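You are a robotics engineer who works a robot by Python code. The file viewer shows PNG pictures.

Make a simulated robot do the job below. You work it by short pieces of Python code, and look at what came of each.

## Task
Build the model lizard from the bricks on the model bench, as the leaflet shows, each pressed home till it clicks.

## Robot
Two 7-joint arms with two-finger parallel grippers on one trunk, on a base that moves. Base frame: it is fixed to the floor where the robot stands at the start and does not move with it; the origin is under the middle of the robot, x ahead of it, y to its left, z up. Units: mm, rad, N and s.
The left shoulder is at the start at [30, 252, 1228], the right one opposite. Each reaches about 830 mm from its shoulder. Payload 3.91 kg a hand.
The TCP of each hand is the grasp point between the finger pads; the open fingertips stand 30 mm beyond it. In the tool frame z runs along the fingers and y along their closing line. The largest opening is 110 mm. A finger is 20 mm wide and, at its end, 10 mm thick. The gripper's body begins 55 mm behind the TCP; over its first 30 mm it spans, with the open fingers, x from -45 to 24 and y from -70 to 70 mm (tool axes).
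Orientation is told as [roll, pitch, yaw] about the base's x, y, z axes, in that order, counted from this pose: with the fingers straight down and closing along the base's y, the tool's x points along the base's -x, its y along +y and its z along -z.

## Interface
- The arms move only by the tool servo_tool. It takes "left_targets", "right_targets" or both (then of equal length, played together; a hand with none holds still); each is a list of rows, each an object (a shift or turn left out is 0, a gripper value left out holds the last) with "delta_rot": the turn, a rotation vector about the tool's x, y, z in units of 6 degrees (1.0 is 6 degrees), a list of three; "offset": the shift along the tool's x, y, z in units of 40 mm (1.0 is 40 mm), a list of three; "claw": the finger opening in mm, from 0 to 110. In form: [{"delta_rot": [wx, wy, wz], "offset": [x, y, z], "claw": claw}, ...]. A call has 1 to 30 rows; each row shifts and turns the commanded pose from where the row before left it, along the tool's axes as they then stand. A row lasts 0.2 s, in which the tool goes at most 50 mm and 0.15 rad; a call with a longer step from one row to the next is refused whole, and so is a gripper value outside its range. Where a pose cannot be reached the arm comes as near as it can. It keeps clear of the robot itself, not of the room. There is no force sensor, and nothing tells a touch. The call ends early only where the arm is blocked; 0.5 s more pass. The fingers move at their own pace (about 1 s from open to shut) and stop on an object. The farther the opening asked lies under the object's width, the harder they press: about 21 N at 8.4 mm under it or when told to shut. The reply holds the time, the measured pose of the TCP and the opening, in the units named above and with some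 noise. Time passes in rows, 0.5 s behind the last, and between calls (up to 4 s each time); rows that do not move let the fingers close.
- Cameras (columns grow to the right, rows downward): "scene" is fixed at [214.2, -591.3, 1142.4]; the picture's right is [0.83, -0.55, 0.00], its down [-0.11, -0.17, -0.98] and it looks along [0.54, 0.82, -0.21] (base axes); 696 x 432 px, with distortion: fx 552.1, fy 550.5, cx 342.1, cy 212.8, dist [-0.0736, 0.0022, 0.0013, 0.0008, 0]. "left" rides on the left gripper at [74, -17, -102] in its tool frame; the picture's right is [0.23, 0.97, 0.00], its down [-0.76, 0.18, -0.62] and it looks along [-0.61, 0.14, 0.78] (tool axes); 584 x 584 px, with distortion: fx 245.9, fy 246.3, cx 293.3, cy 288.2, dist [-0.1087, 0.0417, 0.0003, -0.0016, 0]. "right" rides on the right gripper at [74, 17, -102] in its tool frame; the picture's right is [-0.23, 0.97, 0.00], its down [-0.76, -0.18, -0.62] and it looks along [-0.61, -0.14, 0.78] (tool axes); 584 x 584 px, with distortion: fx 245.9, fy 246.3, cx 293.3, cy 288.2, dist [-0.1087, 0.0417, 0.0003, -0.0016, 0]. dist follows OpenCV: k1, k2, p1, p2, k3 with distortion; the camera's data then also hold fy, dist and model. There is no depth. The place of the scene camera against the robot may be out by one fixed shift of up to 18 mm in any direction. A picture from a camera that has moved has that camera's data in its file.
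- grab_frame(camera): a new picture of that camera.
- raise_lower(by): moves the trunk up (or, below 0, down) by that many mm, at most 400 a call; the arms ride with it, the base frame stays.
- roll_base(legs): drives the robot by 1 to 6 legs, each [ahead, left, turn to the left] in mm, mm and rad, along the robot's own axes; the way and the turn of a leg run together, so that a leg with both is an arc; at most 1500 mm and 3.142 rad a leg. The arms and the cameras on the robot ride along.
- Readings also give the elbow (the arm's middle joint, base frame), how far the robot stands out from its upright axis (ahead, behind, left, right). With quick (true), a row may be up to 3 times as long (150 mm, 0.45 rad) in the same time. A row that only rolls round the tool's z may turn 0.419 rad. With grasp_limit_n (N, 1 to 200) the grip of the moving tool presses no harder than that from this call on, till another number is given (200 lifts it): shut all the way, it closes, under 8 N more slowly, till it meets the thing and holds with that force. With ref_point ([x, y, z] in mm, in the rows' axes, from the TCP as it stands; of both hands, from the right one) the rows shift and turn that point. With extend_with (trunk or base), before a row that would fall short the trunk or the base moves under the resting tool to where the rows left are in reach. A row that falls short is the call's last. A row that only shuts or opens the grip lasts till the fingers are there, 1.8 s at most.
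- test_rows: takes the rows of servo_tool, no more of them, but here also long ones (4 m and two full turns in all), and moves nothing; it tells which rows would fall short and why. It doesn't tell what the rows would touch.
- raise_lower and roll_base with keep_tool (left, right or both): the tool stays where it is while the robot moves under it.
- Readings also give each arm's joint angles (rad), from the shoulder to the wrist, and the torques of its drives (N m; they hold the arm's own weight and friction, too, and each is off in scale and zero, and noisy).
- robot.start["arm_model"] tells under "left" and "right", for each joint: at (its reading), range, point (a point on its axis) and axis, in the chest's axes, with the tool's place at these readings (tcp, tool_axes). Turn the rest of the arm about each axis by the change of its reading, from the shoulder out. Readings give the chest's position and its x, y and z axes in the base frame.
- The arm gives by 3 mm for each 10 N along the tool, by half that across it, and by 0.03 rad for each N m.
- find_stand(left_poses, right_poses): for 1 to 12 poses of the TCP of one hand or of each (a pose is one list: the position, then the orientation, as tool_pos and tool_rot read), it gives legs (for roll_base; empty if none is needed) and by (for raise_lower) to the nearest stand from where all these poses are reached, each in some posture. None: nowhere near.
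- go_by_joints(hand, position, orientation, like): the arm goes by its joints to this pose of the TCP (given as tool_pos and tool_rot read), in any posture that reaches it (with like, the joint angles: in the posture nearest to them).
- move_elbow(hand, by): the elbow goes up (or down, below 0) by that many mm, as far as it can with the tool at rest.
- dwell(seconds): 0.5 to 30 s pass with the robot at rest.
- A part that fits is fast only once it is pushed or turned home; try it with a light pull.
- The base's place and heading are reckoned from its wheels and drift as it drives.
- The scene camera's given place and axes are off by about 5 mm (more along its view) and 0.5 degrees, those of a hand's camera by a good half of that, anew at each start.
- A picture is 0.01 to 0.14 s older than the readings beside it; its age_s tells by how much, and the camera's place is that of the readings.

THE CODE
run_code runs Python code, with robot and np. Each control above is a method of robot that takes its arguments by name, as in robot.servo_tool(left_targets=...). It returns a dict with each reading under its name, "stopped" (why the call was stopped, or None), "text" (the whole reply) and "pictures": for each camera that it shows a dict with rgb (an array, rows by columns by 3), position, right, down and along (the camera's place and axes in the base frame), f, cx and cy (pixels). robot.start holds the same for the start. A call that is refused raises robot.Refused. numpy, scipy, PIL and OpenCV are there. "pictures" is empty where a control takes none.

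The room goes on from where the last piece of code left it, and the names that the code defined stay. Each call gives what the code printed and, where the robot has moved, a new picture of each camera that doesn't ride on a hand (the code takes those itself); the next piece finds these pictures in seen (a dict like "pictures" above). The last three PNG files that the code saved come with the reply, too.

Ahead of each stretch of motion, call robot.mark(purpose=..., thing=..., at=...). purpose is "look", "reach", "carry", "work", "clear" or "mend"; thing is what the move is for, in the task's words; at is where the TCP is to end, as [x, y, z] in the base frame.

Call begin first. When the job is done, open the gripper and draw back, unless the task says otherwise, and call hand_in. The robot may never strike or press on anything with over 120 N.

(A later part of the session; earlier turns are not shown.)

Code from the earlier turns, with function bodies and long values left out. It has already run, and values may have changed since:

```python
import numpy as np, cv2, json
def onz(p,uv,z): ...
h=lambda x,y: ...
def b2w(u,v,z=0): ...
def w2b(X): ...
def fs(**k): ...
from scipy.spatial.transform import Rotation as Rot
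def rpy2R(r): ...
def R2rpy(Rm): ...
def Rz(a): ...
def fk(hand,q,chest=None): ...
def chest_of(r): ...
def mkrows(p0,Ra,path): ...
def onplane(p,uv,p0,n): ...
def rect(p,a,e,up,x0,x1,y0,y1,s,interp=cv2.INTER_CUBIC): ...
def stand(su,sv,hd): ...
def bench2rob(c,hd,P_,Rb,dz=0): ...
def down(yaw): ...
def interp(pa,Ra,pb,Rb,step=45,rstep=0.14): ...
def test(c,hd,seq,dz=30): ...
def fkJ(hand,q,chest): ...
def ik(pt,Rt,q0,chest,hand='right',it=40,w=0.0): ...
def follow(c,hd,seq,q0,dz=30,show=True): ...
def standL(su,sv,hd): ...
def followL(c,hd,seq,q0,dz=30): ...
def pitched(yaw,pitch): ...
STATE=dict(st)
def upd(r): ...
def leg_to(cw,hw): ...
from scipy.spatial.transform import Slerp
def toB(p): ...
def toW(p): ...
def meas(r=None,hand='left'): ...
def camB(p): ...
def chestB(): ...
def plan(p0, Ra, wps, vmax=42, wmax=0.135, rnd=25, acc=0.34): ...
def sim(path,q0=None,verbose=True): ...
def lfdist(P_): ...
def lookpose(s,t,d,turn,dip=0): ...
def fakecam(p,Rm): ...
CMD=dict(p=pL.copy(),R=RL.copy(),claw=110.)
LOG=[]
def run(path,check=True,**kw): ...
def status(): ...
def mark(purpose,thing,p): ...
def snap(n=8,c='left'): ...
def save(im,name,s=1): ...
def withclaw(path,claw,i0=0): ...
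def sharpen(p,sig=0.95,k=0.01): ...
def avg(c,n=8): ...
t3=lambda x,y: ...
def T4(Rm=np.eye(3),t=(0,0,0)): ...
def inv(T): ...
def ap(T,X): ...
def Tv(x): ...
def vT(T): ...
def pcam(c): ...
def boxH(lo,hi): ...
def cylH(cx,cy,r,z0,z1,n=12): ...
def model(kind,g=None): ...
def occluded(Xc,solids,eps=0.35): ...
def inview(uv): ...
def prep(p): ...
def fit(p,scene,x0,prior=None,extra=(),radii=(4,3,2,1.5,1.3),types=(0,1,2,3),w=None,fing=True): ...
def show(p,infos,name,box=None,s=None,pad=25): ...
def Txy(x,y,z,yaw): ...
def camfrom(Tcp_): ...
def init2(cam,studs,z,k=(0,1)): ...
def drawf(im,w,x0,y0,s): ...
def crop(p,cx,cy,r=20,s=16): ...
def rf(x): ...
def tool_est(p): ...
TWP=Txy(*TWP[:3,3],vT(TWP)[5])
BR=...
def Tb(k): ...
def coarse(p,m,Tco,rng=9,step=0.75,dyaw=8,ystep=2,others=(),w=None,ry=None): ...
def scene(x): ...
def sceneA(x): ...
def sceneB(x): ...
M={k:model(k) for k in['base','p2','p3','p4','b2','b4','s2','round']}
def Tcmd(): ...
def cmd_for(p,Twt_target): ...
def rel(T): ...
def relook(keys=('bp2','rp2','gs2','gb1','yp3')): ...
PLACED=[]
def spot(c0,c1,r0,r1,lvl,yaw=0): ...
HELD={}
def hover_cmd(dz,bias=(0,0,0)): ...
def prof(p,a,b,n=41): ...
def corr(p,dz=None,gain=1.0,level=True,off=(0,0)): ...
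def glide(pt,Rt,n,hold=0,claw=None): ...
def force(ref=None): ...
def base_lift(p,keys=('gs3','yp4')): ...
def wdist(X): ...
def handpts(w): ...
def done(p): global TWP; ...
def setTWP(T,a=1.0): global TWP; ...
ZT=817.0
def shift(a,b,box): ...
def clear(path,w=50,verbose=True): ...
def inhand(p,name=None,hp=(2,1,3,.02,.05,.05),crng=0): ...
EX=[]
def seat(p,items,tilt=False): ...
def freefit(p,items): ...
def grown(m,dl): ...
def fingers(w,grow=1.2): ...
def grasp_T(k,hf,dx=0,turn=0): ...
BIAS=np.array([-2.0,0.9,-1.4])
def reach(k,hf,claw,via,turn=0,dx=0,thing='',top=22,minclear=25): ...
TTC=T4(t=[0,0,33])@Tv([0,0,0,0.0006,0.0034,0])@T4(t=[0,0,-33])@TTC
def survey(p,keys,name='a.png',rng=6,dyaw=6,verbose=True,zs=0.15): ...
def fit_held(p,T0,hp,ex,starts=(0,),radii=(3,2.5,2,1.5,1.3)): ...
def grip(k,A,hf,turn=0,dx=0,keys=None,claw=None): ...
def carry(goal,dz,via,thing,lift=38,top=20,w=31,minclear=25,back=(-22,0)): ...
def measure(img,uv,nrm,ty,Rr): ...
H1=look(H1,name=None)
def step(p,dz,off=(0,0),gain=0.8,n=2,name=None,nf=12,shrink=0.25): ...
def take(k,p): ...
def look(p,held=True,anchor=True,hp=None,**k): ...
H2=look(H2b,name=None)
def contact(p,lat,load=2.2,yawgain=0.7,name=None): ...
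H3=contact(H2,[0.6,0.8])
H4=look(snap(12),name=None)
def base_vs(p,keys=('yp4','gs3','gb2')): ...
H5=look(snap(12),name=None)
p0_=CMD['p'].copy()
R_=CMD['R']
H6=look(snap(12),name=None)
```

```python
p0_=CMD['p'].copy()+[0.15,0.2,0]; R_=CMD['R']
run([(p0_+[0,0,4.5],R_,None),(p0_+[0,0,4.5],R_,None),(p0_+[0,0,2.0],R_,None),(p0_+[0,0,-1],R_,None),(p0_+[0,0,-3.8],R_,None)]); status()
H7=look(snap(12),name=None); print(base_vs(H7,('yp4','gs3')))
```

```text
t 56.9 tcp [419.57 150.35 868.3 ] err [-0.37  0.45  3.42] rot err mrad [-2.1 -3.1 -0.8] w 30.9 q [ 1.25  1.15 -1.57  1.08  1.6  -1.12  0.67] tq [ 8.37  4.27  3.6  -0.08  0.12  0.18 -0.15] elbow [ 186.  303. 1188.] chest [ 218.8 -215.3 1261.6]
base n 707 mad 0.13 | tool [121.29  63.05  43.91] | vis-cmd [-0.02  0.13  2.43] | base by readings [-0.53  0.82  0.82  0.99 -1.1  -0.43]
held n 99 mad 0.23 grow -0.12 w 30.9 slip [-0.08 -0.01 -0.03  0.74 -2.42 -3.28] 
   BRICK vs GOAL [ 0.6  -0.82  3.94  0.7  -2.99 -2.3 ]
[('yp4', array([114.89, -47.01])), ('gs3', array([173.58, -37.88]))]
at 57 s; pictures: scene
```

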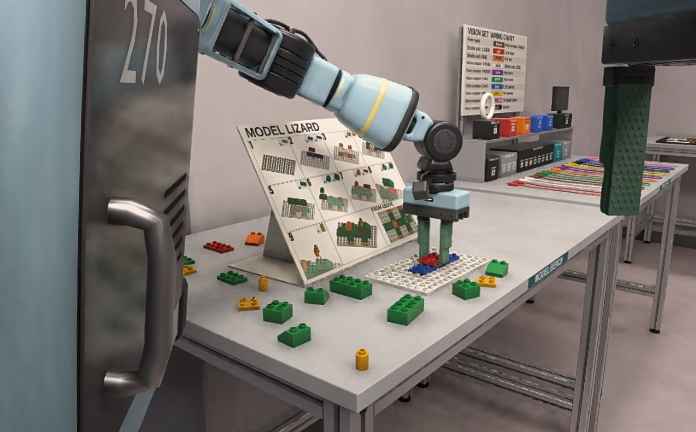

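```python
def nudge(p,dl,n=2,dyaw=0,hold=0):
    R_=Rz(dyaw)@CMD['R']; run(glide(CMD['p']+np.array(dl,float),R_,n,hold=hold),check=False); p2=look(snap(10),name=None,verbose=False)
    act=TWP[:3,:3]@(p2['Tpt'][:3,3]-p['Tpt'][:3,3]); print('cmd',np.array(dl,float),'act',act,'-> e',p2['e'],'vis-cmd',p2['Twt'][:3,3]-p2['cmd']); EX.append((np.array(dl,float),act)); return p2
H8=nudge(H7,[-0.35,0.55,5.6])
```

```text
cmd [-0.35  0.55  5.6 ] act [-0.52  0.9  -0.13] -> e [ 0.01  0.06  3.8  -0.22 -0.64 -0.7 ] vis-cmd [-0.19  0.48 -3.3 ]
at 58 s; pictures: scene
```

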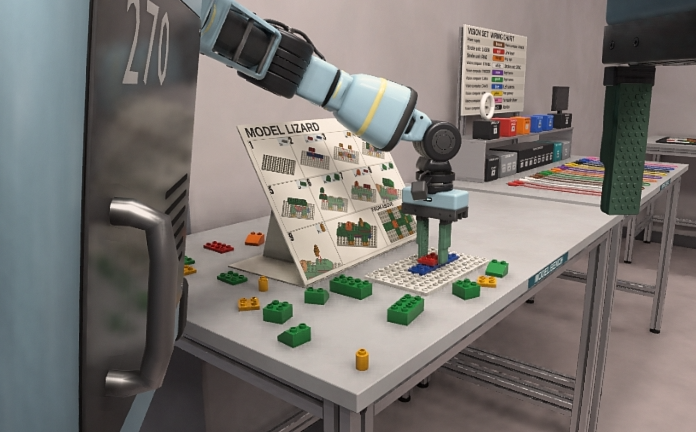

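```python
status(); H8=look(snap(12),name='a.png'); print(base_vs(H8,('yp4','gs3')))
H8b=look(dict(H8),name=None,anchor=False); HELD['T']=H8['Ttb']
```

```text
t 57.8 tcp [417.07 153.36 868.2 ] err [-2.53  2.91 -2.28] rot err mrad [-3.   0.9 -2.8] w 30.9 q [ 1.25  1.17 -1.56  1.1   1.6  -1.12  0.68] tq [12.13  7.44  6.08 -0.22  0.03 -0.29 -0.15] elbow [ 184.  304. 1188.] chest [ 219.8 -215.3 1261.8]
base n 714 mad 0.14 | tool [120.74  63.94  43.77] | vis-cmd [-0.2   0.48 -3.31] | base by readings [-2.11  2.21  1.28  1.36  0.7  -2.37]
held n 101 mad 0.24 grow -0.11 w 30.9 slip [-0.12  0.01 -0.03  0.54 -1.   -1.38] 
   BRICK vs GOAL [-0.03  0.06  3.79 -0.27 -0.27 -0.6 ]
[('yp4', array([115.78, -47.76])), ('gs3', array([174.5 , -38.55]))]
base n 714 mad 0.14 | tool [120.74  63.94  43.77] | vis-cmd [-0.2   0.48 -3.31] | base by readings [-2.11  2.21  1.28  1.36  0.7  -2.37]
held n 102 mad 0.20 grow -0.03 w 30.9 slip [  0.78   0.19  -1.06   4.35 -15.04  -1.08] 
   BRICK vs GOAL [  0.76   0.26   2.74   4.07 -15.31  -1.68]
at 58 s; pictures: a.png
```

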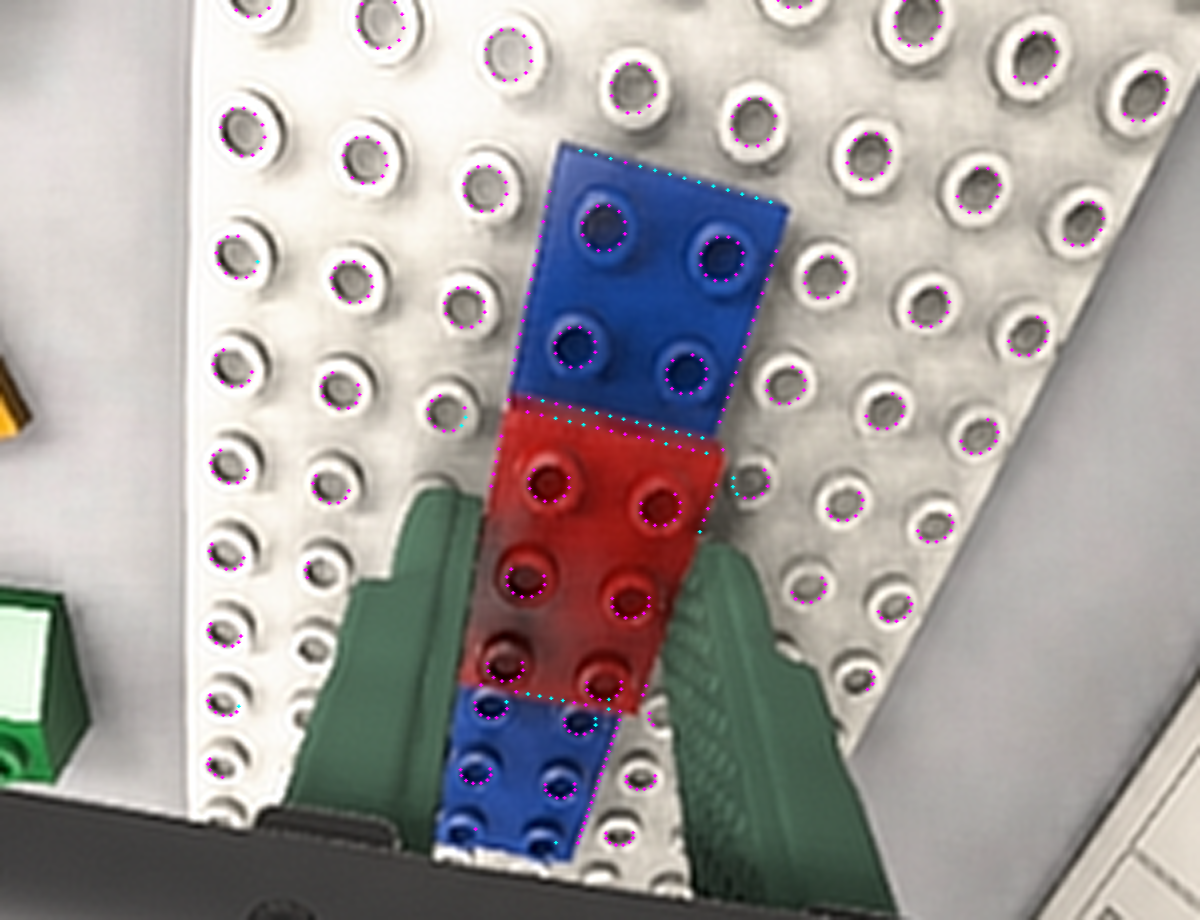

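```python
TQ0=np.array(STATE['left_joint torques']); p0_=CMD['p'].copy(); R_=CMD['R']
run([(p0_-[0,0,z_],R_,None) for z_ in (3,6,10,14,17)]); status(); print(force(TQ0))
H9=look(snap(12),name=None,anchor=False); seat(H9,[(HELD['k'],HELD['kind'],HELD['goal'])])
```

```text
t 58.9 tcp [420.03 151.78 863.9 ] err [ 0.43  1.33 10.42] rot err mrad [-5.2 -7.  -0.8] w 31.2 q [ 1.26  1.15 -1.61  1.07  1.63 -1.1   0.67] tq [4.08 0.36 1.09 1.76 0.72 0.06 0.04] elbow [ 185.  303. 1188.] chest [ 217.8 -214.3 1261.2]
(array([-2.69,  6.08, 25.71]), np.float64(21.76224579744738))
base n 698 mad 0.15 | tool [120.62  63.9   39.73] | vis-cmd [-0.32  0.44  9.65] | base by readings [-0.08  0.76  0.61  1.32 -1.63 -0.74]
held n 94 mad 0.15 grow 0.04 w 31.2 slip [  1.23   0.26  -1.33   2.71 -37.05  -3.11] 
   BRICK vs GOAL [  1.23   0.25  -1.57   1.63 -41.33  -2.45]
  seat rp2 dz -0.21 tilt [-0. -0.] sd 0.07 n 108 mad 0.27
at 59 s; pictures: scene
```

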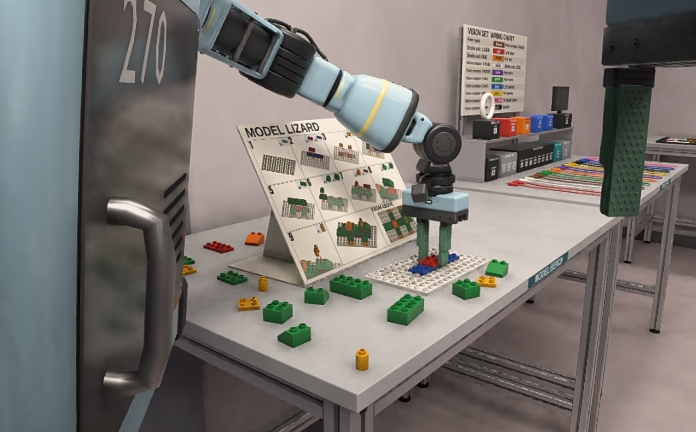

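```python
def pull(p,extra=3.6):
    up=(p['Twt'][2,3]-p['cmd'][2])+extra
    run(glide(CMD['p']+[0,0,up],CMD['R'],3)); HELD['T']=inv(p['Tpt'])@HELD['goal']; HELD['T0']=HELD['T'].copy()
    p2=look(snap(10),name=None,verbose=False)
    print('pull: hand moved against base',p2['Tpt'][:3,3]-p['Tpt'][:3,3],'base by readings',rel(inv(TWP)@p2['TWP']),'brick',p2['e'],'F %.1f'%force(TQ0)[1]); return p2
def release(p,claw,rise=30,down=1.8,thing=''):
    p1=CMD['p']+[0,0,-down]; R_=CMD['R']; mark('clear',thing,p1+BIAS+[0,0,rise])
    run([(p1,R_,None),(p1,R_,None),(p1,R_,claw)]); done(p)
H10=pull(H9); print(base_vs(H10,('yp4','gs3')))
```

```text
pull: hand moved against base [-0.02  0.02 -0.03] base by readings [-2.82  1.13  3.13  0.9   4.55 -3.56] brick [-0.06  0.02 -0.07  0.98 -4.49 -0.25] F 0.0
[('yp4', array([115.74, -45.72])), ('gs3', array([173.94, -36.8 ]))]
at 60 s; pictures: scene
```

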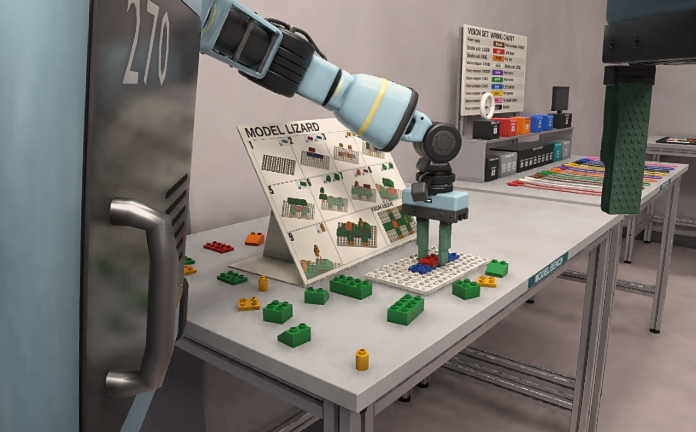

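```python
release(H10,42,down=2.4,thing='red 2x3 plate')
TWP=Txy(TWP[0,3]-0.9,TWP[1,3]+0.9,823.8,vT(TWP)[5]-0.001)
BIAS=np.array([-1.7,1.0,-1.0])
p_=CMD['p'].copy()
A1=reach('yp4',17,40,[(p_+[0,0,22],CMD['R']),([414,60,888],)],thing='yellow 2x2 plate',top=12)
inf=survey(A1,['yp4','gb2','gs3'],rng=5,dyaw=4)
print('tool vs wanted',rel(inv(grasp_T('yp4',17))@A1['Twt']))
V=look(dict(A1),held=False,name=None); seat(V,PLACED)
```

```text
rows 7 hand clear 92 arm clear 89 wall 354 ik err 0 margin 0.81 q [ 1.33  0.93 -1.61  0.99  1.57 -1.17  1.25]
t 62.8 tcp [410.92  40.69 866.1 ] err [-2.07  1.13 -1.4 ] rot err mrad [ 4.1  0.7 -5.9] w 39.6 q [ 1.34  0.94 -1.62  1.    1.57 -1.17  1.25] tq [15.06  4.82  5.62  0.56  0.   -0.09 -0.15] elbow [ 197.  231. 1177.] chest [ 220.9 -214.7 1261.5]
plane dz 0.08 tilt [ 0.15 -0.1 ] mad 0.16
  yp4 [410.67  41.41] yaw 23.3 n 122 mad 0.19 moved [-0.62  0.85]
  gb2 [340.56  44.98] yaw -22.2 n 136 mad 0.17 moved [-0.53  0.99]
  gs3 [469.65  49.39] yaw 4.4 n 32 mad 0.09 moved [-0.75  1.12]
tool vs wanted [ 0.31 -0.84  0.27 -4.27 -0.65  2.86]
base n 555 mad 0.14 | tool [115.03 -48.1   42.63] | vis-cmd [-2.68  0.26 -1.07] | base by readings [ 0.42  0.87  0.   -0.64  1.28 -1.72]
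  seat bp2 not seen
  seat bp1 dz 0.12 tilt [ 0. -0.] sd 0.06 n 104 mad 0.33
  seat rp2 dz -0.03 tilt [ 0. -0.] sd 0.07 n 76 mad 0.42
at 63 s; pictures: scene, a.png
```

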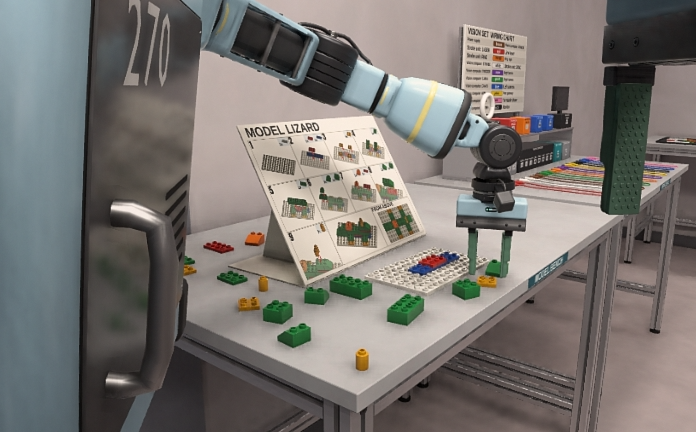

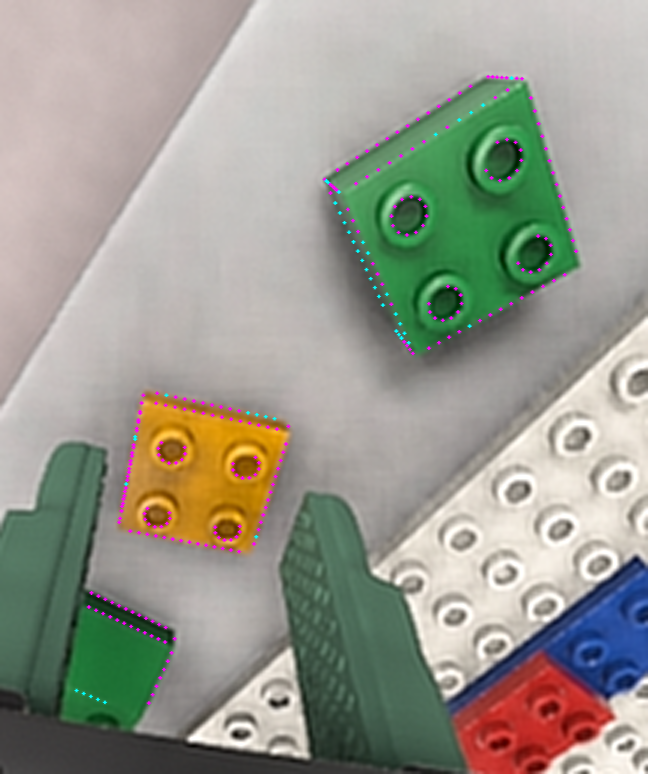

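```python
setTWP(V['TWP'],0.5)
A3=grip('yp4',A1,7.4,keys=['yp4','gb2'])
assert 23<STATE['left_gripper_width']<27
H1=carry(spot(9,10,0,1,0),10,[],'yellow 2x2 plate',lift=26,top=14,w=25,back=(-4,-10))
upd(robot.dwell(seconds=1.0)); H2=look(snap(12),name=None)
```

```text
t 64.1 tcp [411.03  42.65 858.  ] err [-1.92  2.23 -0.17] rot err mrad [ 1.2 -4.6  1.2] w 24.8 q [ 1.32  0.93 -1.62  0.99  1.57 -1.14  1.25] tq [15.58  4.48  5.41 -0.17  0.05 -0.22 -0.14] elbow [ 200.  229. 1172.] chest [ 220.  -214.9 1260.3]
plane dz 0.11 tilt [ 0.17 -0.02] mad 0.19
  yp4 [411.07  42.11] yaw 23.5 n 81 mad 0.23 moved [0.4  0.69]
  gb2 [341.05  45.1 ] yaw -22.1 n 139 mad 0.17 moved [0.5  0.12]
brick in tool [ -0.82   0.34 -40.28   4.86   3.77  -4.37]
rows 7 hand clear 139 arm clear 136 wall 421 ik err 0 margin 0.71 q [ 1.32  0.93 -1.58  0.74  1.65 -1.19  0.54]
t 66.0 tcp [457.81 103.09 874.5 ] err [-1.5   1.06 -0.59] rot err mrad [-2.2 -3.2  0.2] w 24.5 q [ 1.3   0.95 -1.54  0.78  1.62 -1.19  0.56] tq [14.93  6.19  4.53 -0.44  0.   -0.13 -0.12] elbow [ 198.  237. 1173.] chest [ 220.  -214.9 1260.3]
base n 906 mad 0.14 | tool [160.07  15.89  50.62] | vis-cmd [-2.3   1.04 -0.66] | base by readings [ 0.3   0.28 -0.05 -0.47 -0.85 -0.53]
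held n 72 mad 0.27 grow 0.06 w 24.5 slip [ 0.11 -0.07  0.01  0.06 -1.31  0.64] 
   BRICK vs GOAL [-0.35 -0.07 10.35 -0.51 -4.8   3.62]
base n 918 mad 0.15 | tool [159.99  16.3   50.43] | vis-cmd [-2.36  1.45 -0.86] | base by readings [ 0.29  0.04 -0.19 -0.48 -0.21  0.99]
held n 66 mad 0.27 grow -0.04 w 24.5 slip [ 0.15  0.04  0.    0.53 -0.77 -4.79] 
   BRICK vs GOAL [-0.36  0.46 10.15  0.4  -4.93 -0.8 ]
at 67 s; pictures: scene, a.png
```

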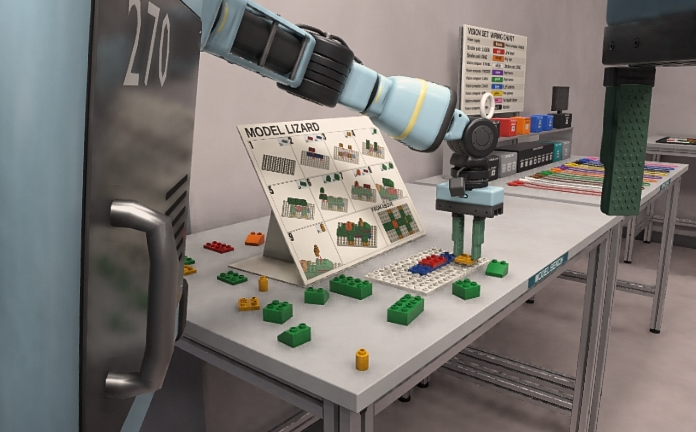

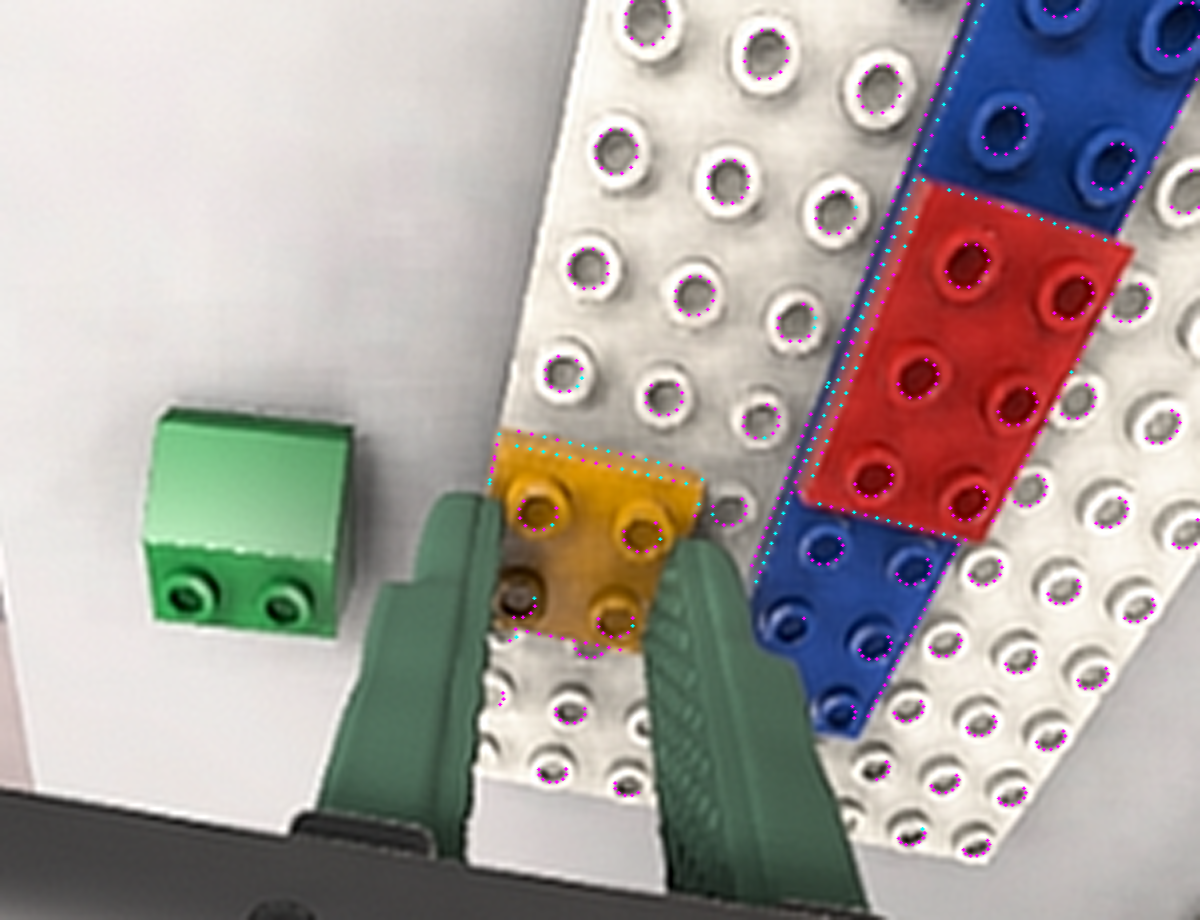

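```python
def contact(p,lat,load=2.0,yawgain=0.6,name=None):
    cp_,cR_=corr(p); cR_=Slerp([0,1],Rot.from_matrix(np.array([CMD['R'],cR_])))(yawgain).as_matrix()
    z=p['e'][2]; c=CMD['p']+np.r_[lat,0]; zs=[z_ for z_ in(11,8.5,6.5,5,3.3) if z_<z-0.8]+[3.0-load]
    mark('work',HELD.get('thing','brick'),c+BIAS-[0,0,z])
    run([(c+[0,0,z_-z],cR_,None) for z_ in zs]); return look(snap(12),name=name)
HELD['thing']='yellow 2x2 plate'
H3=contact(H2,[0.3,-0.25])
```

```text
base n 883 mad 0.15 | tool [160.73  15.9   42.89] | vis-cmd [-1.93  1.29  0.75] | base by readings [-0.41 -0.    0.41 -1.7  -0.03 -1.67]
held n 78 mad 0.19 grow 0.13 w 24.5 slip [ 0.09 -0.08  0.02 -0.14 -2.8   1.97] 
   BRICK vs GOAL [ 0.32 -0.01  2.62  0.85 -6.72  7.3 ]
at 68 s; pictures: scene
```

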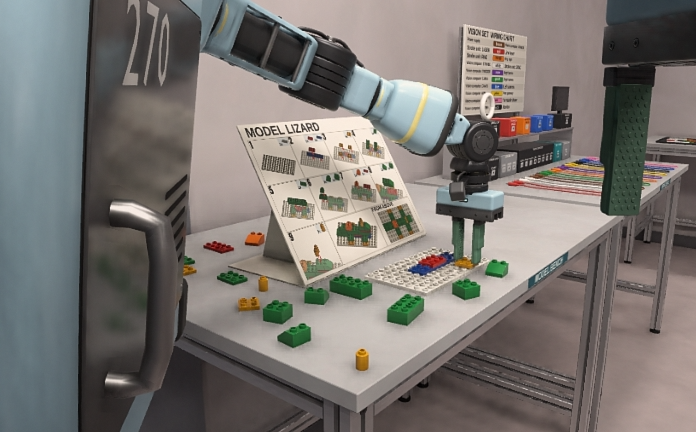

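```python
def press(p,defl=9.5):
    global TQ0
    TQ0=np.array(LOG[-2]['tq']); tot=p['e'][2]+defl-(p['Twt'][2,3]-p['cmd'][2]); n=max(2,int(np.ceil(tot/3.5)))
    run(glide(CMD['p']-[0,0,tot],CMD['R'],n)); p2=look(snap(12),name=None,verbose=False)
    print('press: tool',p2['Tpt'][:3,3],'dropped %.2f'%(p['Tpt'][2,3]-p2['Tpt'][2,3]),'vis-cmd',p2['Twt'][:3,3]-p2['cmd'],'F %.1f'%force(TQ0)[1],'w',p2['w'],'brick',p2['e'])
    p2['dz']=seat(p2,[(HELD['k'],HELD['kind'],HELD['goal'])])[0]; return p2
H4=press(H3,9.0)
if abs(H4['dz'])<0.7: H5=pull(H4,3.2)
```

```text
press: tool [160.61  15.94  39.45] dropped 3.44 vis-cmd [-2.05  1.33  8.18] F 20.5 w 25.2 brick [ 0.47  0.02 -0.82 -0.81 -9.58  7.9 ]
  seat yp4 dz -0.11 tilt [-0. -0.] sd 0.07 n 81 mad 0.19
pull: hand moved against base [ 0.13 -0.02 -0.45] base by readings [-0.01 -0.25  3.36  1.95  4.46 -3.12] brick [ 0.26 -0.02 -0.42  0.83 -0.2   3.4 ] F -1.7
at 70 s; pictures: scene
```

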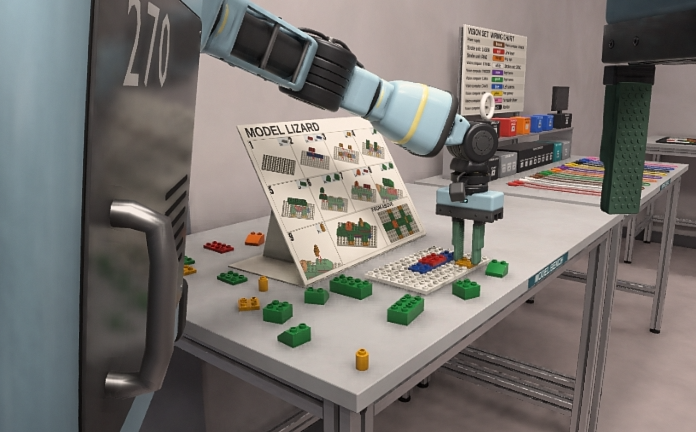

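```python
release(H5,40,down=2.8,thing='yellow 2x2 plate')
p_=CMD['p'].copy()
A1=reach('yp3',17,40,[(p_+[0,0,26],CMD['R']),([190,150,894],down(-22)),([100,245,892],)],thing='yellow 2x2 plate',top=13)
inf=survey(A1,['yp3','gb1','yr1'],rng=5,dyaw=4)
print('tool vs wanted',rel(inv(grasp_T('yp3',17))@A1['Twt']))
```

```text
rows 14 hand clear 28 arm clear 73 wall 186 ik err 0 margin 0.12 q [ 1.02  1.87 -1.93  2.34  0.85 -0.75  0.85]
t 75.2 tcp [ 90.53 279.72 866.6 ] err [-1.19  1.04 -0.9 ] rot err mrad [ 1.1 -3.4  4.2] w 39.6 q [ 1.03  1.87 -1.95  2.35  0.84 -0.76  0.86] tq [-0.13  8.25  3.2   2.84  0.13 -0.16 -0.18] elbow [  59.  476. 1297.] chest [ 218.9 -215.2 1261.5]
plane dz -0.05 tilt [-0.04  0.01] mad 0.13
  yp3 [ 89.6  279.22] yaw -39.0 n 106 mad 0.13 moved [-0.42 -0.46]
  gb1 [ 85.96 211.38] yaw 15.5 n 55 mad 0.14 moved [-0.41 -0.79]
  yr1 [152.51 314.03] yaw -0.0 n 11 mad 0.18 moved [ 1.02 -1.47]
tool vs wanted [-0.    0.91 -0.19 -3.81 -1.6  -8.28]
at 75 s; pictures: scene, a.png
```

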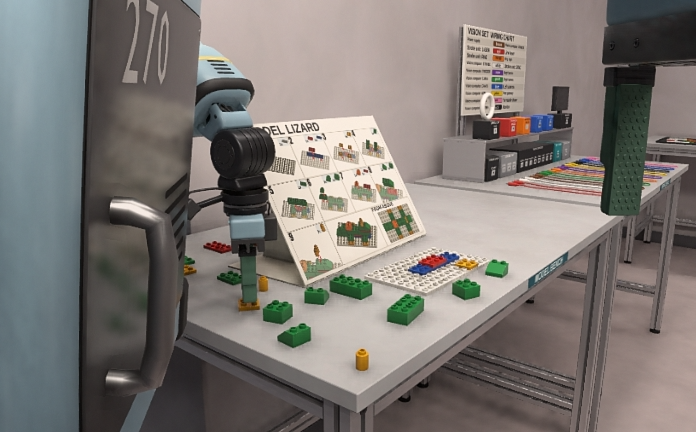

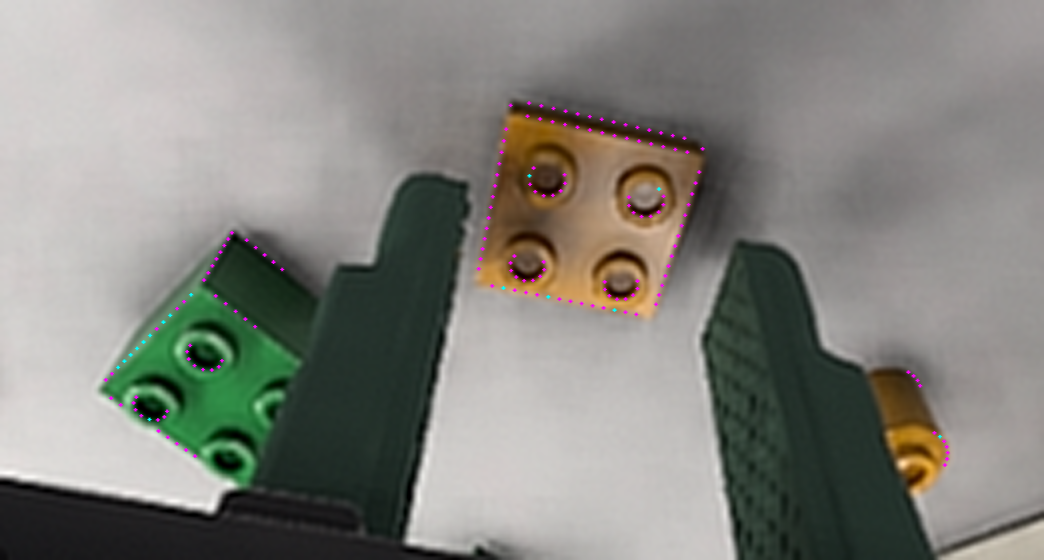

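```python
def carry(goal,dz,via,thing,lift=38,top=20,w=31,minclear=25,back=(-22,0),hold=3,name='a.png'):
    HELD['goal']=goal; HELD['thing']=thing; hp_,hR=hover_cmd(dz,bias=-BIAS)
    wps=([(CMD['p']+[0,0,lift],CMD['R'])] if lift else [])+[(np.array(v[0],float),v[1] if len(v)>1 else hR) for v in via]+[(hp_+[back[0],back[1],top],hR),(hp_+[0,0,top*0.55],hR),(hp_,hR)]
    path=plan(CMD['p'],CMD['R'],wps,rnd=22)
    if clear(path,w)<minclear: raise RuntimeError('too near')
    mark('carry',thing,hp_+BIAS-[0,0,dz]); run(path+[path[-1]]*hold); return look(snap(12),starts=(0,-2.2,-4.4),name=name,rng=4.5)
A3=grip('yp3',A1,7.3,keys=['yp3','gb1'])
assert 23<STATE['left_gripper_width']<27
H1=carry(spot(9,10,6,7,0),10,[([105,240,896],down(-36)),([200,165,896],down(-20))],'yellow 2x2 plate',lift=32,top=16,w=25)
```

```text
t 76.4 tcp [ 90.04 278.19 857.5 ] err [-1.06  0.24 -0.12] rot err mrad [-0.8  2.5  1.5] w 24.9 q [ 1.03  1.84 -1.97  2.32  0.82 -0.73  0.87] tq [ 0.17  8.81  2.45  2.77 -0.04 -0.14 -0.11] elbow [  65.  471. 1290.] chest [ 219.  -215.2 1261.5]
plane dz 0.04 tilt [-0.01  0.04] mad 0.16
  yp3 [ 89.43 278.67] yaw -39.3 n 81 mad 0.16 moved [-0.17 -0.55]
  gb1 [ 85.88 210.96] yaw 16.0 n 90 mad 0.14 moved [-0.08 -0.42]
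brick in tool [ -0.54   0.45 -40.69   5.64  -1.17  -5.26]
rows 14 hand clear 29 arm clear 69 wall 183 ik err 0 margin 0.12 q [ 1.26  1.1  -1.57  0.77  1.72 -1.16  0.39]
base n 1033 mad 0.17 | tool [160.75 110.58  49.34] | vis-cmd [-1.57 -0.21 -2.35] | base by readings [-0.86  0.47  0.1  -0.9   1.18 -3.98]
held n 76 mad 0.25 grow 0.13 w 24.9 slip [ 0.01 -0.2   0.02 -0.25 -1.36  3.31] 
   BRICK vs GOAL [ 0.23 -1.51  8.68 -2.74 -2.92  4.78]
at 81 s; pictures: scene, a.png
```

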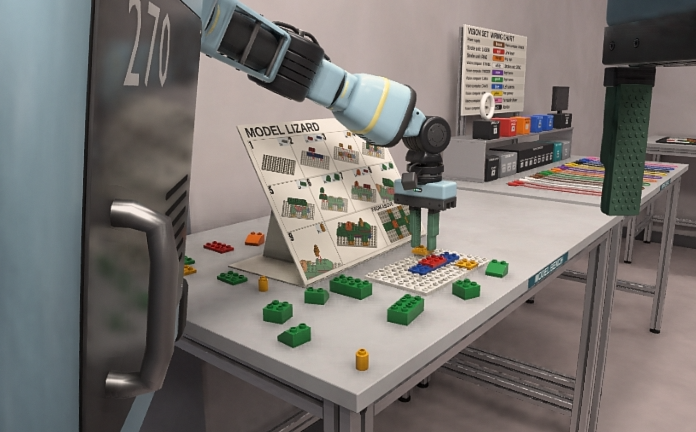

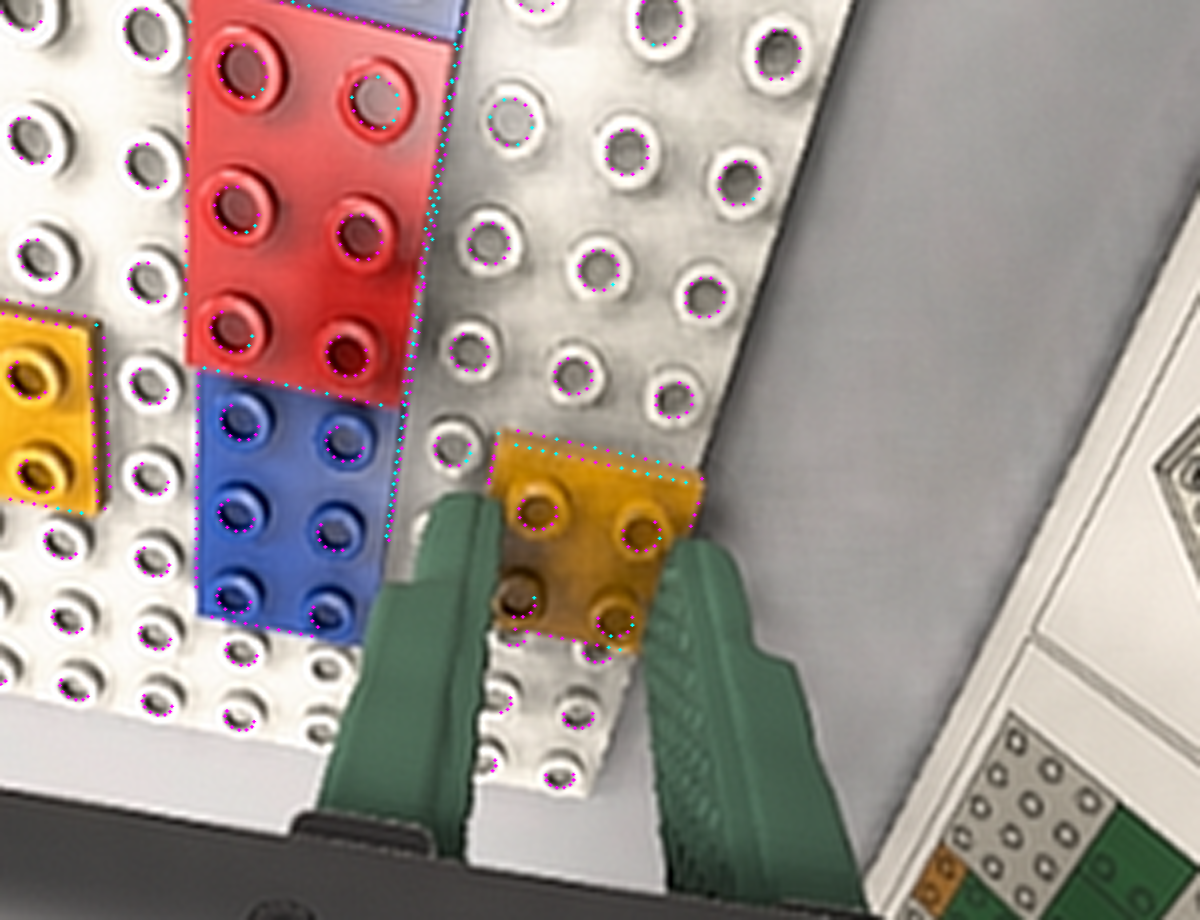

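```python
def lat_for(p,xb=0.15,shrink=0.2):
    e=p['e'][:2].copy(); ax=(inv(HELD['goal'])@p['Tpt'])[:2,0]; e=e+xb*ax
    dl=-(TWP@HELD['goal'])[:2,:2]@e; return np.sign(dl)*np.maximum(np.abs(dl)-shrink,0.5*np.abs(dl))
def entered(p): return p['e'][2]<3.4 and np.abs(p['e'][:2]).max()<0.8
def fit_home(p,defl=9.5,lat=None,extra=2.6):
    global LAST
    lat=lat_for(p) if lat is None else lat; print('lateral',lat); LAST=p=contact(p,lat)
    if not entered(p): print('NOT ENTERED'); return False
    LAST=p=press(p,defl)
    if abs(p['dz'])>0.7: print('NOT SEATED'); return False
    LAST=pull(p,extra); return True
ok=fit_home(H1,9.0)
```

```text
lateral [-0.02  1.31]
base n 973 mad 0.18 | tool [159.92 113.38  44.38] | vis-cmd [-2.31  1.3   0.36] | base by readings [-0.46  0.35  0.77 -1.14 -0.52 -3.67]
held n 79 mad 0.21 grow 0.03 w 24.9 slip [-0.01 -0.09  0.01  0.26 -1.73  0.21] 
   BRICK vs GOAL [-0.62  1.41  3.7  -2.03 -3.34  2.4 ]
NOT ENTERED
at 82 s; pictures: scene
```

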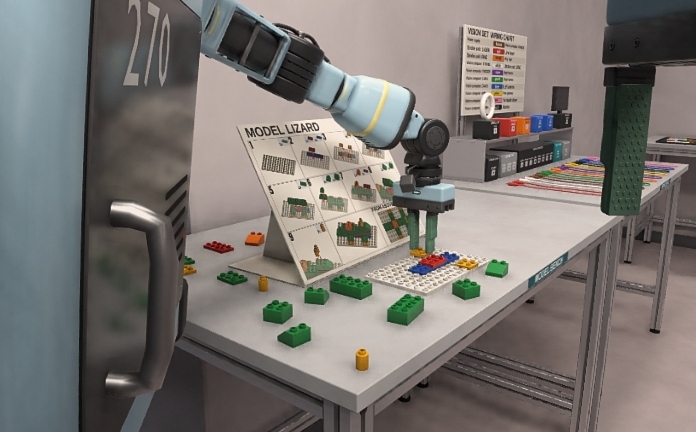

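```python
def retry(p,lat=None,up=5.5,load=2.0):
    lat=lat_for(p,shrink=0.05) if lat is None else lat; print('retry lateral',lat)
    cp_,cR_=corr(p); cR_=Slerp([0,1],Rot.from_matrix(np.array([CMD['R'],cR_])))(0.5).as_matrix()
    c=CMD['p']+np.r_[lat,0]; z0=CMD['p'][2]; zt=z0+max(0,(p['Twt'][2,3]-p['cmd'][2])-BIAS[2])   # command height of first touch
    mark('mend',HELD['thing'],c+BIAS)
    rows=[(np.r_[CMD['p'][:2],zt+2.5],CMD['R'],None)]+[(np.r_[c[:2],z_],cR_,None) for z_ in(zt+4,zt+4,zt+2.3,zt+0.8,zt-1,zt-1-load)]
    run(rows); return look(snap(12),name=None)
def finish(p,defl=9.5,extra=2.6):
    global LAST
    LAST=p
    if not entered(p): print('NOT ENTERED'); return False
    mark('work',HELD['thing'],p['Twt'][:3,3]-[0,0,p['e'][2]]); LAST=p=press(p,defl)
    if abs(p['dz'])>0.7: print('NOT SEATED'); return False
    LAST=pull(p,extra); return True
ok=finish(retry(LAST),9.0)
```

```text
retry lateral [ 0.68 -1.38]
base n 1014 mad 0.18 | tool [160.71 111.63  43.44] | vis-cmd [-2.24  0.91  1.06] | base by readings [-0.77  0.15 -0.42 -0.22 -0.81 -2.64]
held n 79 mad 0.21 grow 0.08 w 24.9 slip [ 0.05 -0.1   0.02  0.05 -2.65  0.69] 
   BRICK vs GOAL [ 0.28  0.12  2.76  9.4  -5.32  0.72]
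press: tool [160.72 111.68  39.86] dropped 3.58 vis-cmd [-2.23  0.96  8.18] F 11.8 w 25.3 brick [ 0.54  0.19 -0.81  9.47 -7.63  2.35]
  seat yp3 dz 0.00 tilt [ 0. -0.] sd 0.08 n 80 mad 0.19
pull: hand moved against base [ 0.12  0.02 -0.29] base by readings [-0.06 -0.72  1.75  2.21 -2.89 -4.42] brick [ 0.14  0.05 -0.27 -0.13  0.06  2.83] F -5.4
at 85 s; pictures: scene
```

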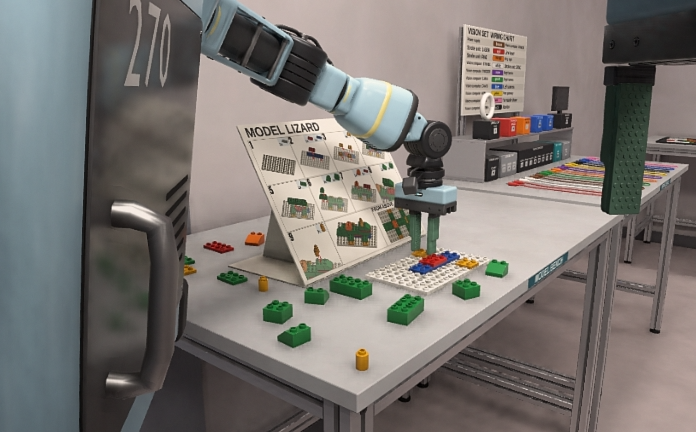

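```python
release(LAST,38,down=2.2,thing='yellow 2x2 plate')
BIAS=np.array([-2.0,1.0,-1.0])
p_=CMD['p'].copy()
A1=reach('yp2',18,38,[(p_+[0,0,26],CMD['R']),([205,160,894],down(0)),([105,250,893],down(0)),([100,400,890],)],thing='yellow 2x2 plate',top=12)
inf=survey(A1,['yp2','gp3'],rng=5,dyaw=4)
print('tool vs wanted',rel(inv(grasp_T('yp2',18))@A1['Twt'])); save(prep(A1)['sh'][:380],'b.png',2)
```

```text
rows 19 hand clear 38 arm clear 32 wall 158 ik err 0 margin 0.13 q [ 0.89  2.08 -2.07  1.86  1.86 -0.31  0.11]
t 90.3 tcp [121.64 492.01 869.  ] err [-0.35 -0.03  0.5 ] rot err mrad [-0.1 -1.  -0.8] w 37.9 q [ 0.96  2.1  -2.11  1.85  1.8  -0.35  0.14] tq [-4.51 11.97  2.   -0.55 -0.03 -0.1  -0.15] elbow [   6.  492. 1343.] chest [ 221.3 -214.8 1260.1]
plane dz 0.20 tilt [0.03 0.09] mad 0.21
  yp2 [122.78 493.5 ] yaw -6.3 n 112 mad 0.16 moved [2.79 0.46]
  gp3 [ 61.14 499.33] yaw -3.8 n 140 mad 0.29 moved [2.49 0.64]
tool vs wanted [ 0.88 -1.07 -0.91 -0.52 -1.27  0.62]
at 90 s; pictures: scene, a.png, b.png
```

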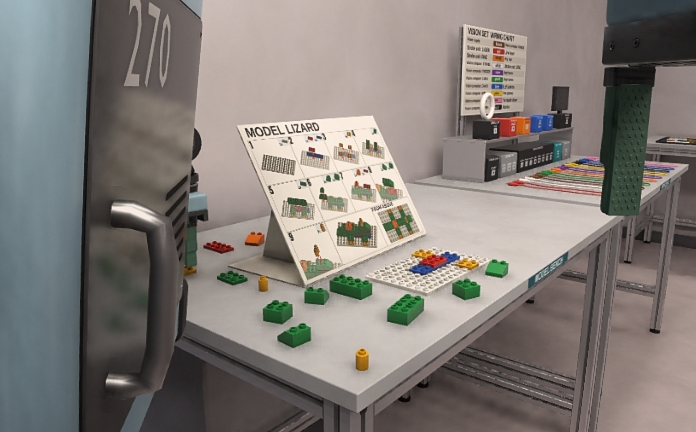

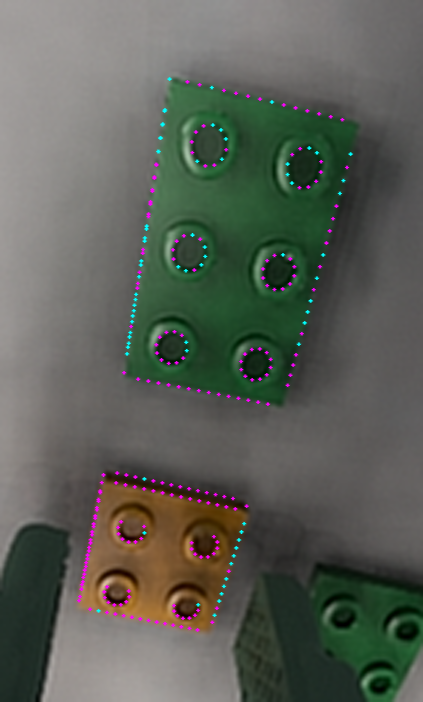

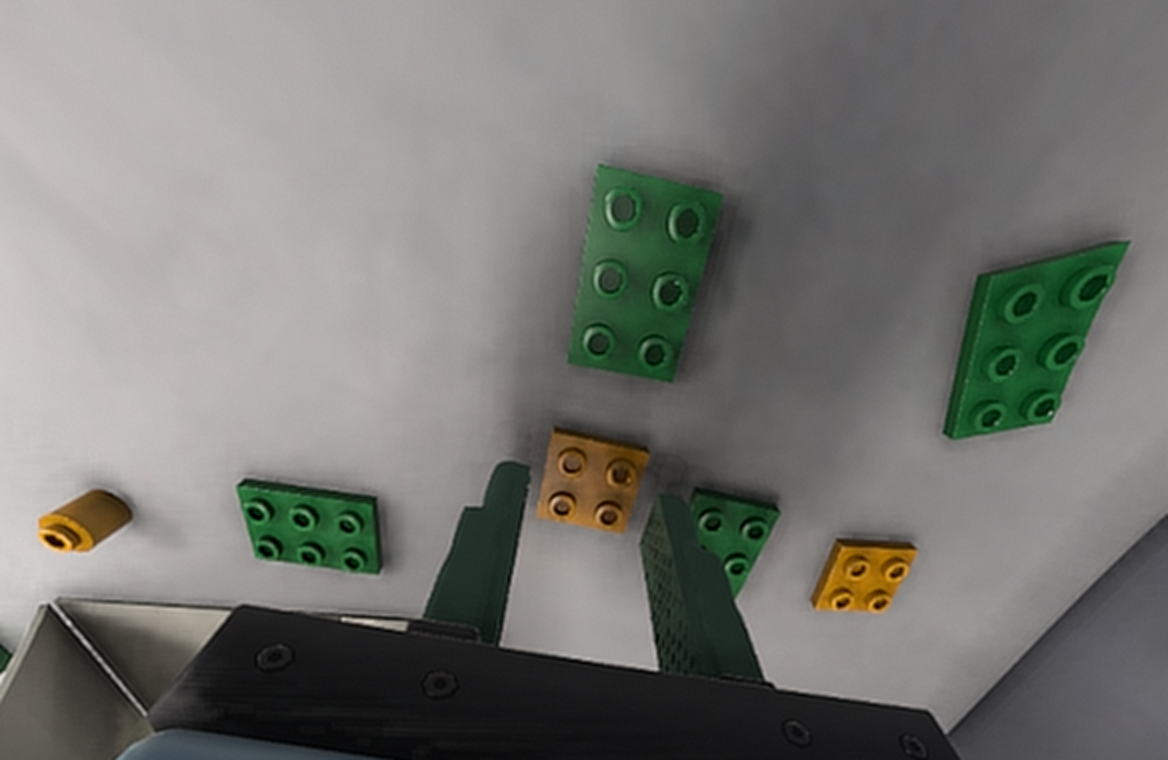

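```python
cam=dict(A1); Twc=A1['Twt']@TTC; cam['position']=Twc[:3,3]; cam['right'],cam['down'],cam['along']=Twc[:3,:3].T
X=onz(cam,[h(855,568),h(841,600),h(897,568),h(879,601)],ZT+10.4); dd=X[1]-X[0]+X[3]-X[2]; BR['yp1'][1:]=[*X[:,:2].mean(0),np.arctan2(dd[1],dd[0])]; print(BR['yp1'])
inf=survey(A1,['yp2','gp3','gp4','gp1','yp1','gp2','yr1'],rng=7,dyaw=6,name='b.png')
A3=grip('yp2',A1,7.3,dx=0.7,keys=['yp2','gp3','gp4','yp1'])
assert 23<STATE['left_gripper_width']<27
H1=carry(spot(4,5,6,7,0),14,[([100,400,896],down(-3)),([105,250,897],down(0)),([205,165,897],down(0))],'yellow 2x2 plate',lift=30,top=14,w=25,hold=0)
```

```text
['p2', np.float64(149.67338706291844), np.float64(606.2437787443575), np.float64(0.07525088415755317)]
plane dz 0.36 tilt [0.24 0.07] mad 0.14
  yp2 [122.71 493.49] yaw -6.3 n 112 mad 0.16 moved [-0.08 -0.  ]
  gp3 [ 61.12 499.31] yaw -3.8 n 142 mad 0.29 moved [-0.02 -0.02]
  gp4 [152.09 393.71] yaw 86.2 n 149 mad 0.12 moved [-1.91 -3.29]
  gp1 [ 62.99 617.23] yaw 19.0 n 147 mad 0.10 moved [-4.01 -1.77]
  yp1 [150.71 607.07] yaw 3.5 n 108 mad 0.08 moved [1.04 0.82]
  gp2 [146.66 543.38] yaw -5.9 n 61 mad 0.13 moved [2.78 0.82]
  yr1 [152.68 313.9 ] yaw -0.0 n 49 mad 0.14 moved [ 0.17 -0.13]
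t 92.0 tcp [120.36 493.26 855.9 ] err [-1.84  0.19 -1.15] rot err mrad [ 1.  -2.4 -1.5] w 24.7 q [ 0.97  2.06 -2.14  1.83  1.8  -0.32  0.15] tq [-4.4  11.1   1.71 -0.84 -0.03 -0.15 -0.08] elbow [  12.  489. 1338.] chest [ 221.  -214.9 1260.1]
plane dz 0.14 tilt [-0.09 -0.  ] mad 0.16
  yp2 [121.99 493.37] yaw -6.8 n 68 mad 0.15 moved [-0.72 -0.12]
  gp3 [ 60.29 499.84] yaw -4.0 n 136 mad 0.27 moved [-0.83  0.53]
  gp4 [151.17 394.21] yaw 86.3 n 142 mad 0.14 moved [-0.92  0.5 ]
  yp1 [149.74 607.29] yaw 3.4 n 106 mad 0.12 moved [-0.97  0.22]
brick in tool [  1.65   0.21 -39.34  -1.88   1.14  -6.26]
rows 17 hand clear 38 arm clear 33 wall 157 ik err 0 margin 0.12 q [ 1.14  1.37 -1.48  1.37  1.55 -1.1   0.75]
base n 724 mad 0.13 | tool [ 76.61 115.17  54.18] | vis-cmd [-3.62  4.51 -0.16] | base by readings [ 0.71 -0.67 -0.68  2.15 -0.92 -1.62]
held n 70 mad 0.29 grow -0.04 w 24.7 slip [ 1.19  0.18 -2.16 -0.16 -1.94  4.47] 
   BRICK vs GOAL [-0.53  3.64 12.68 -0.4  -1.53  5.18]
at 96 s; pictures: scene, b.png, a.png
```

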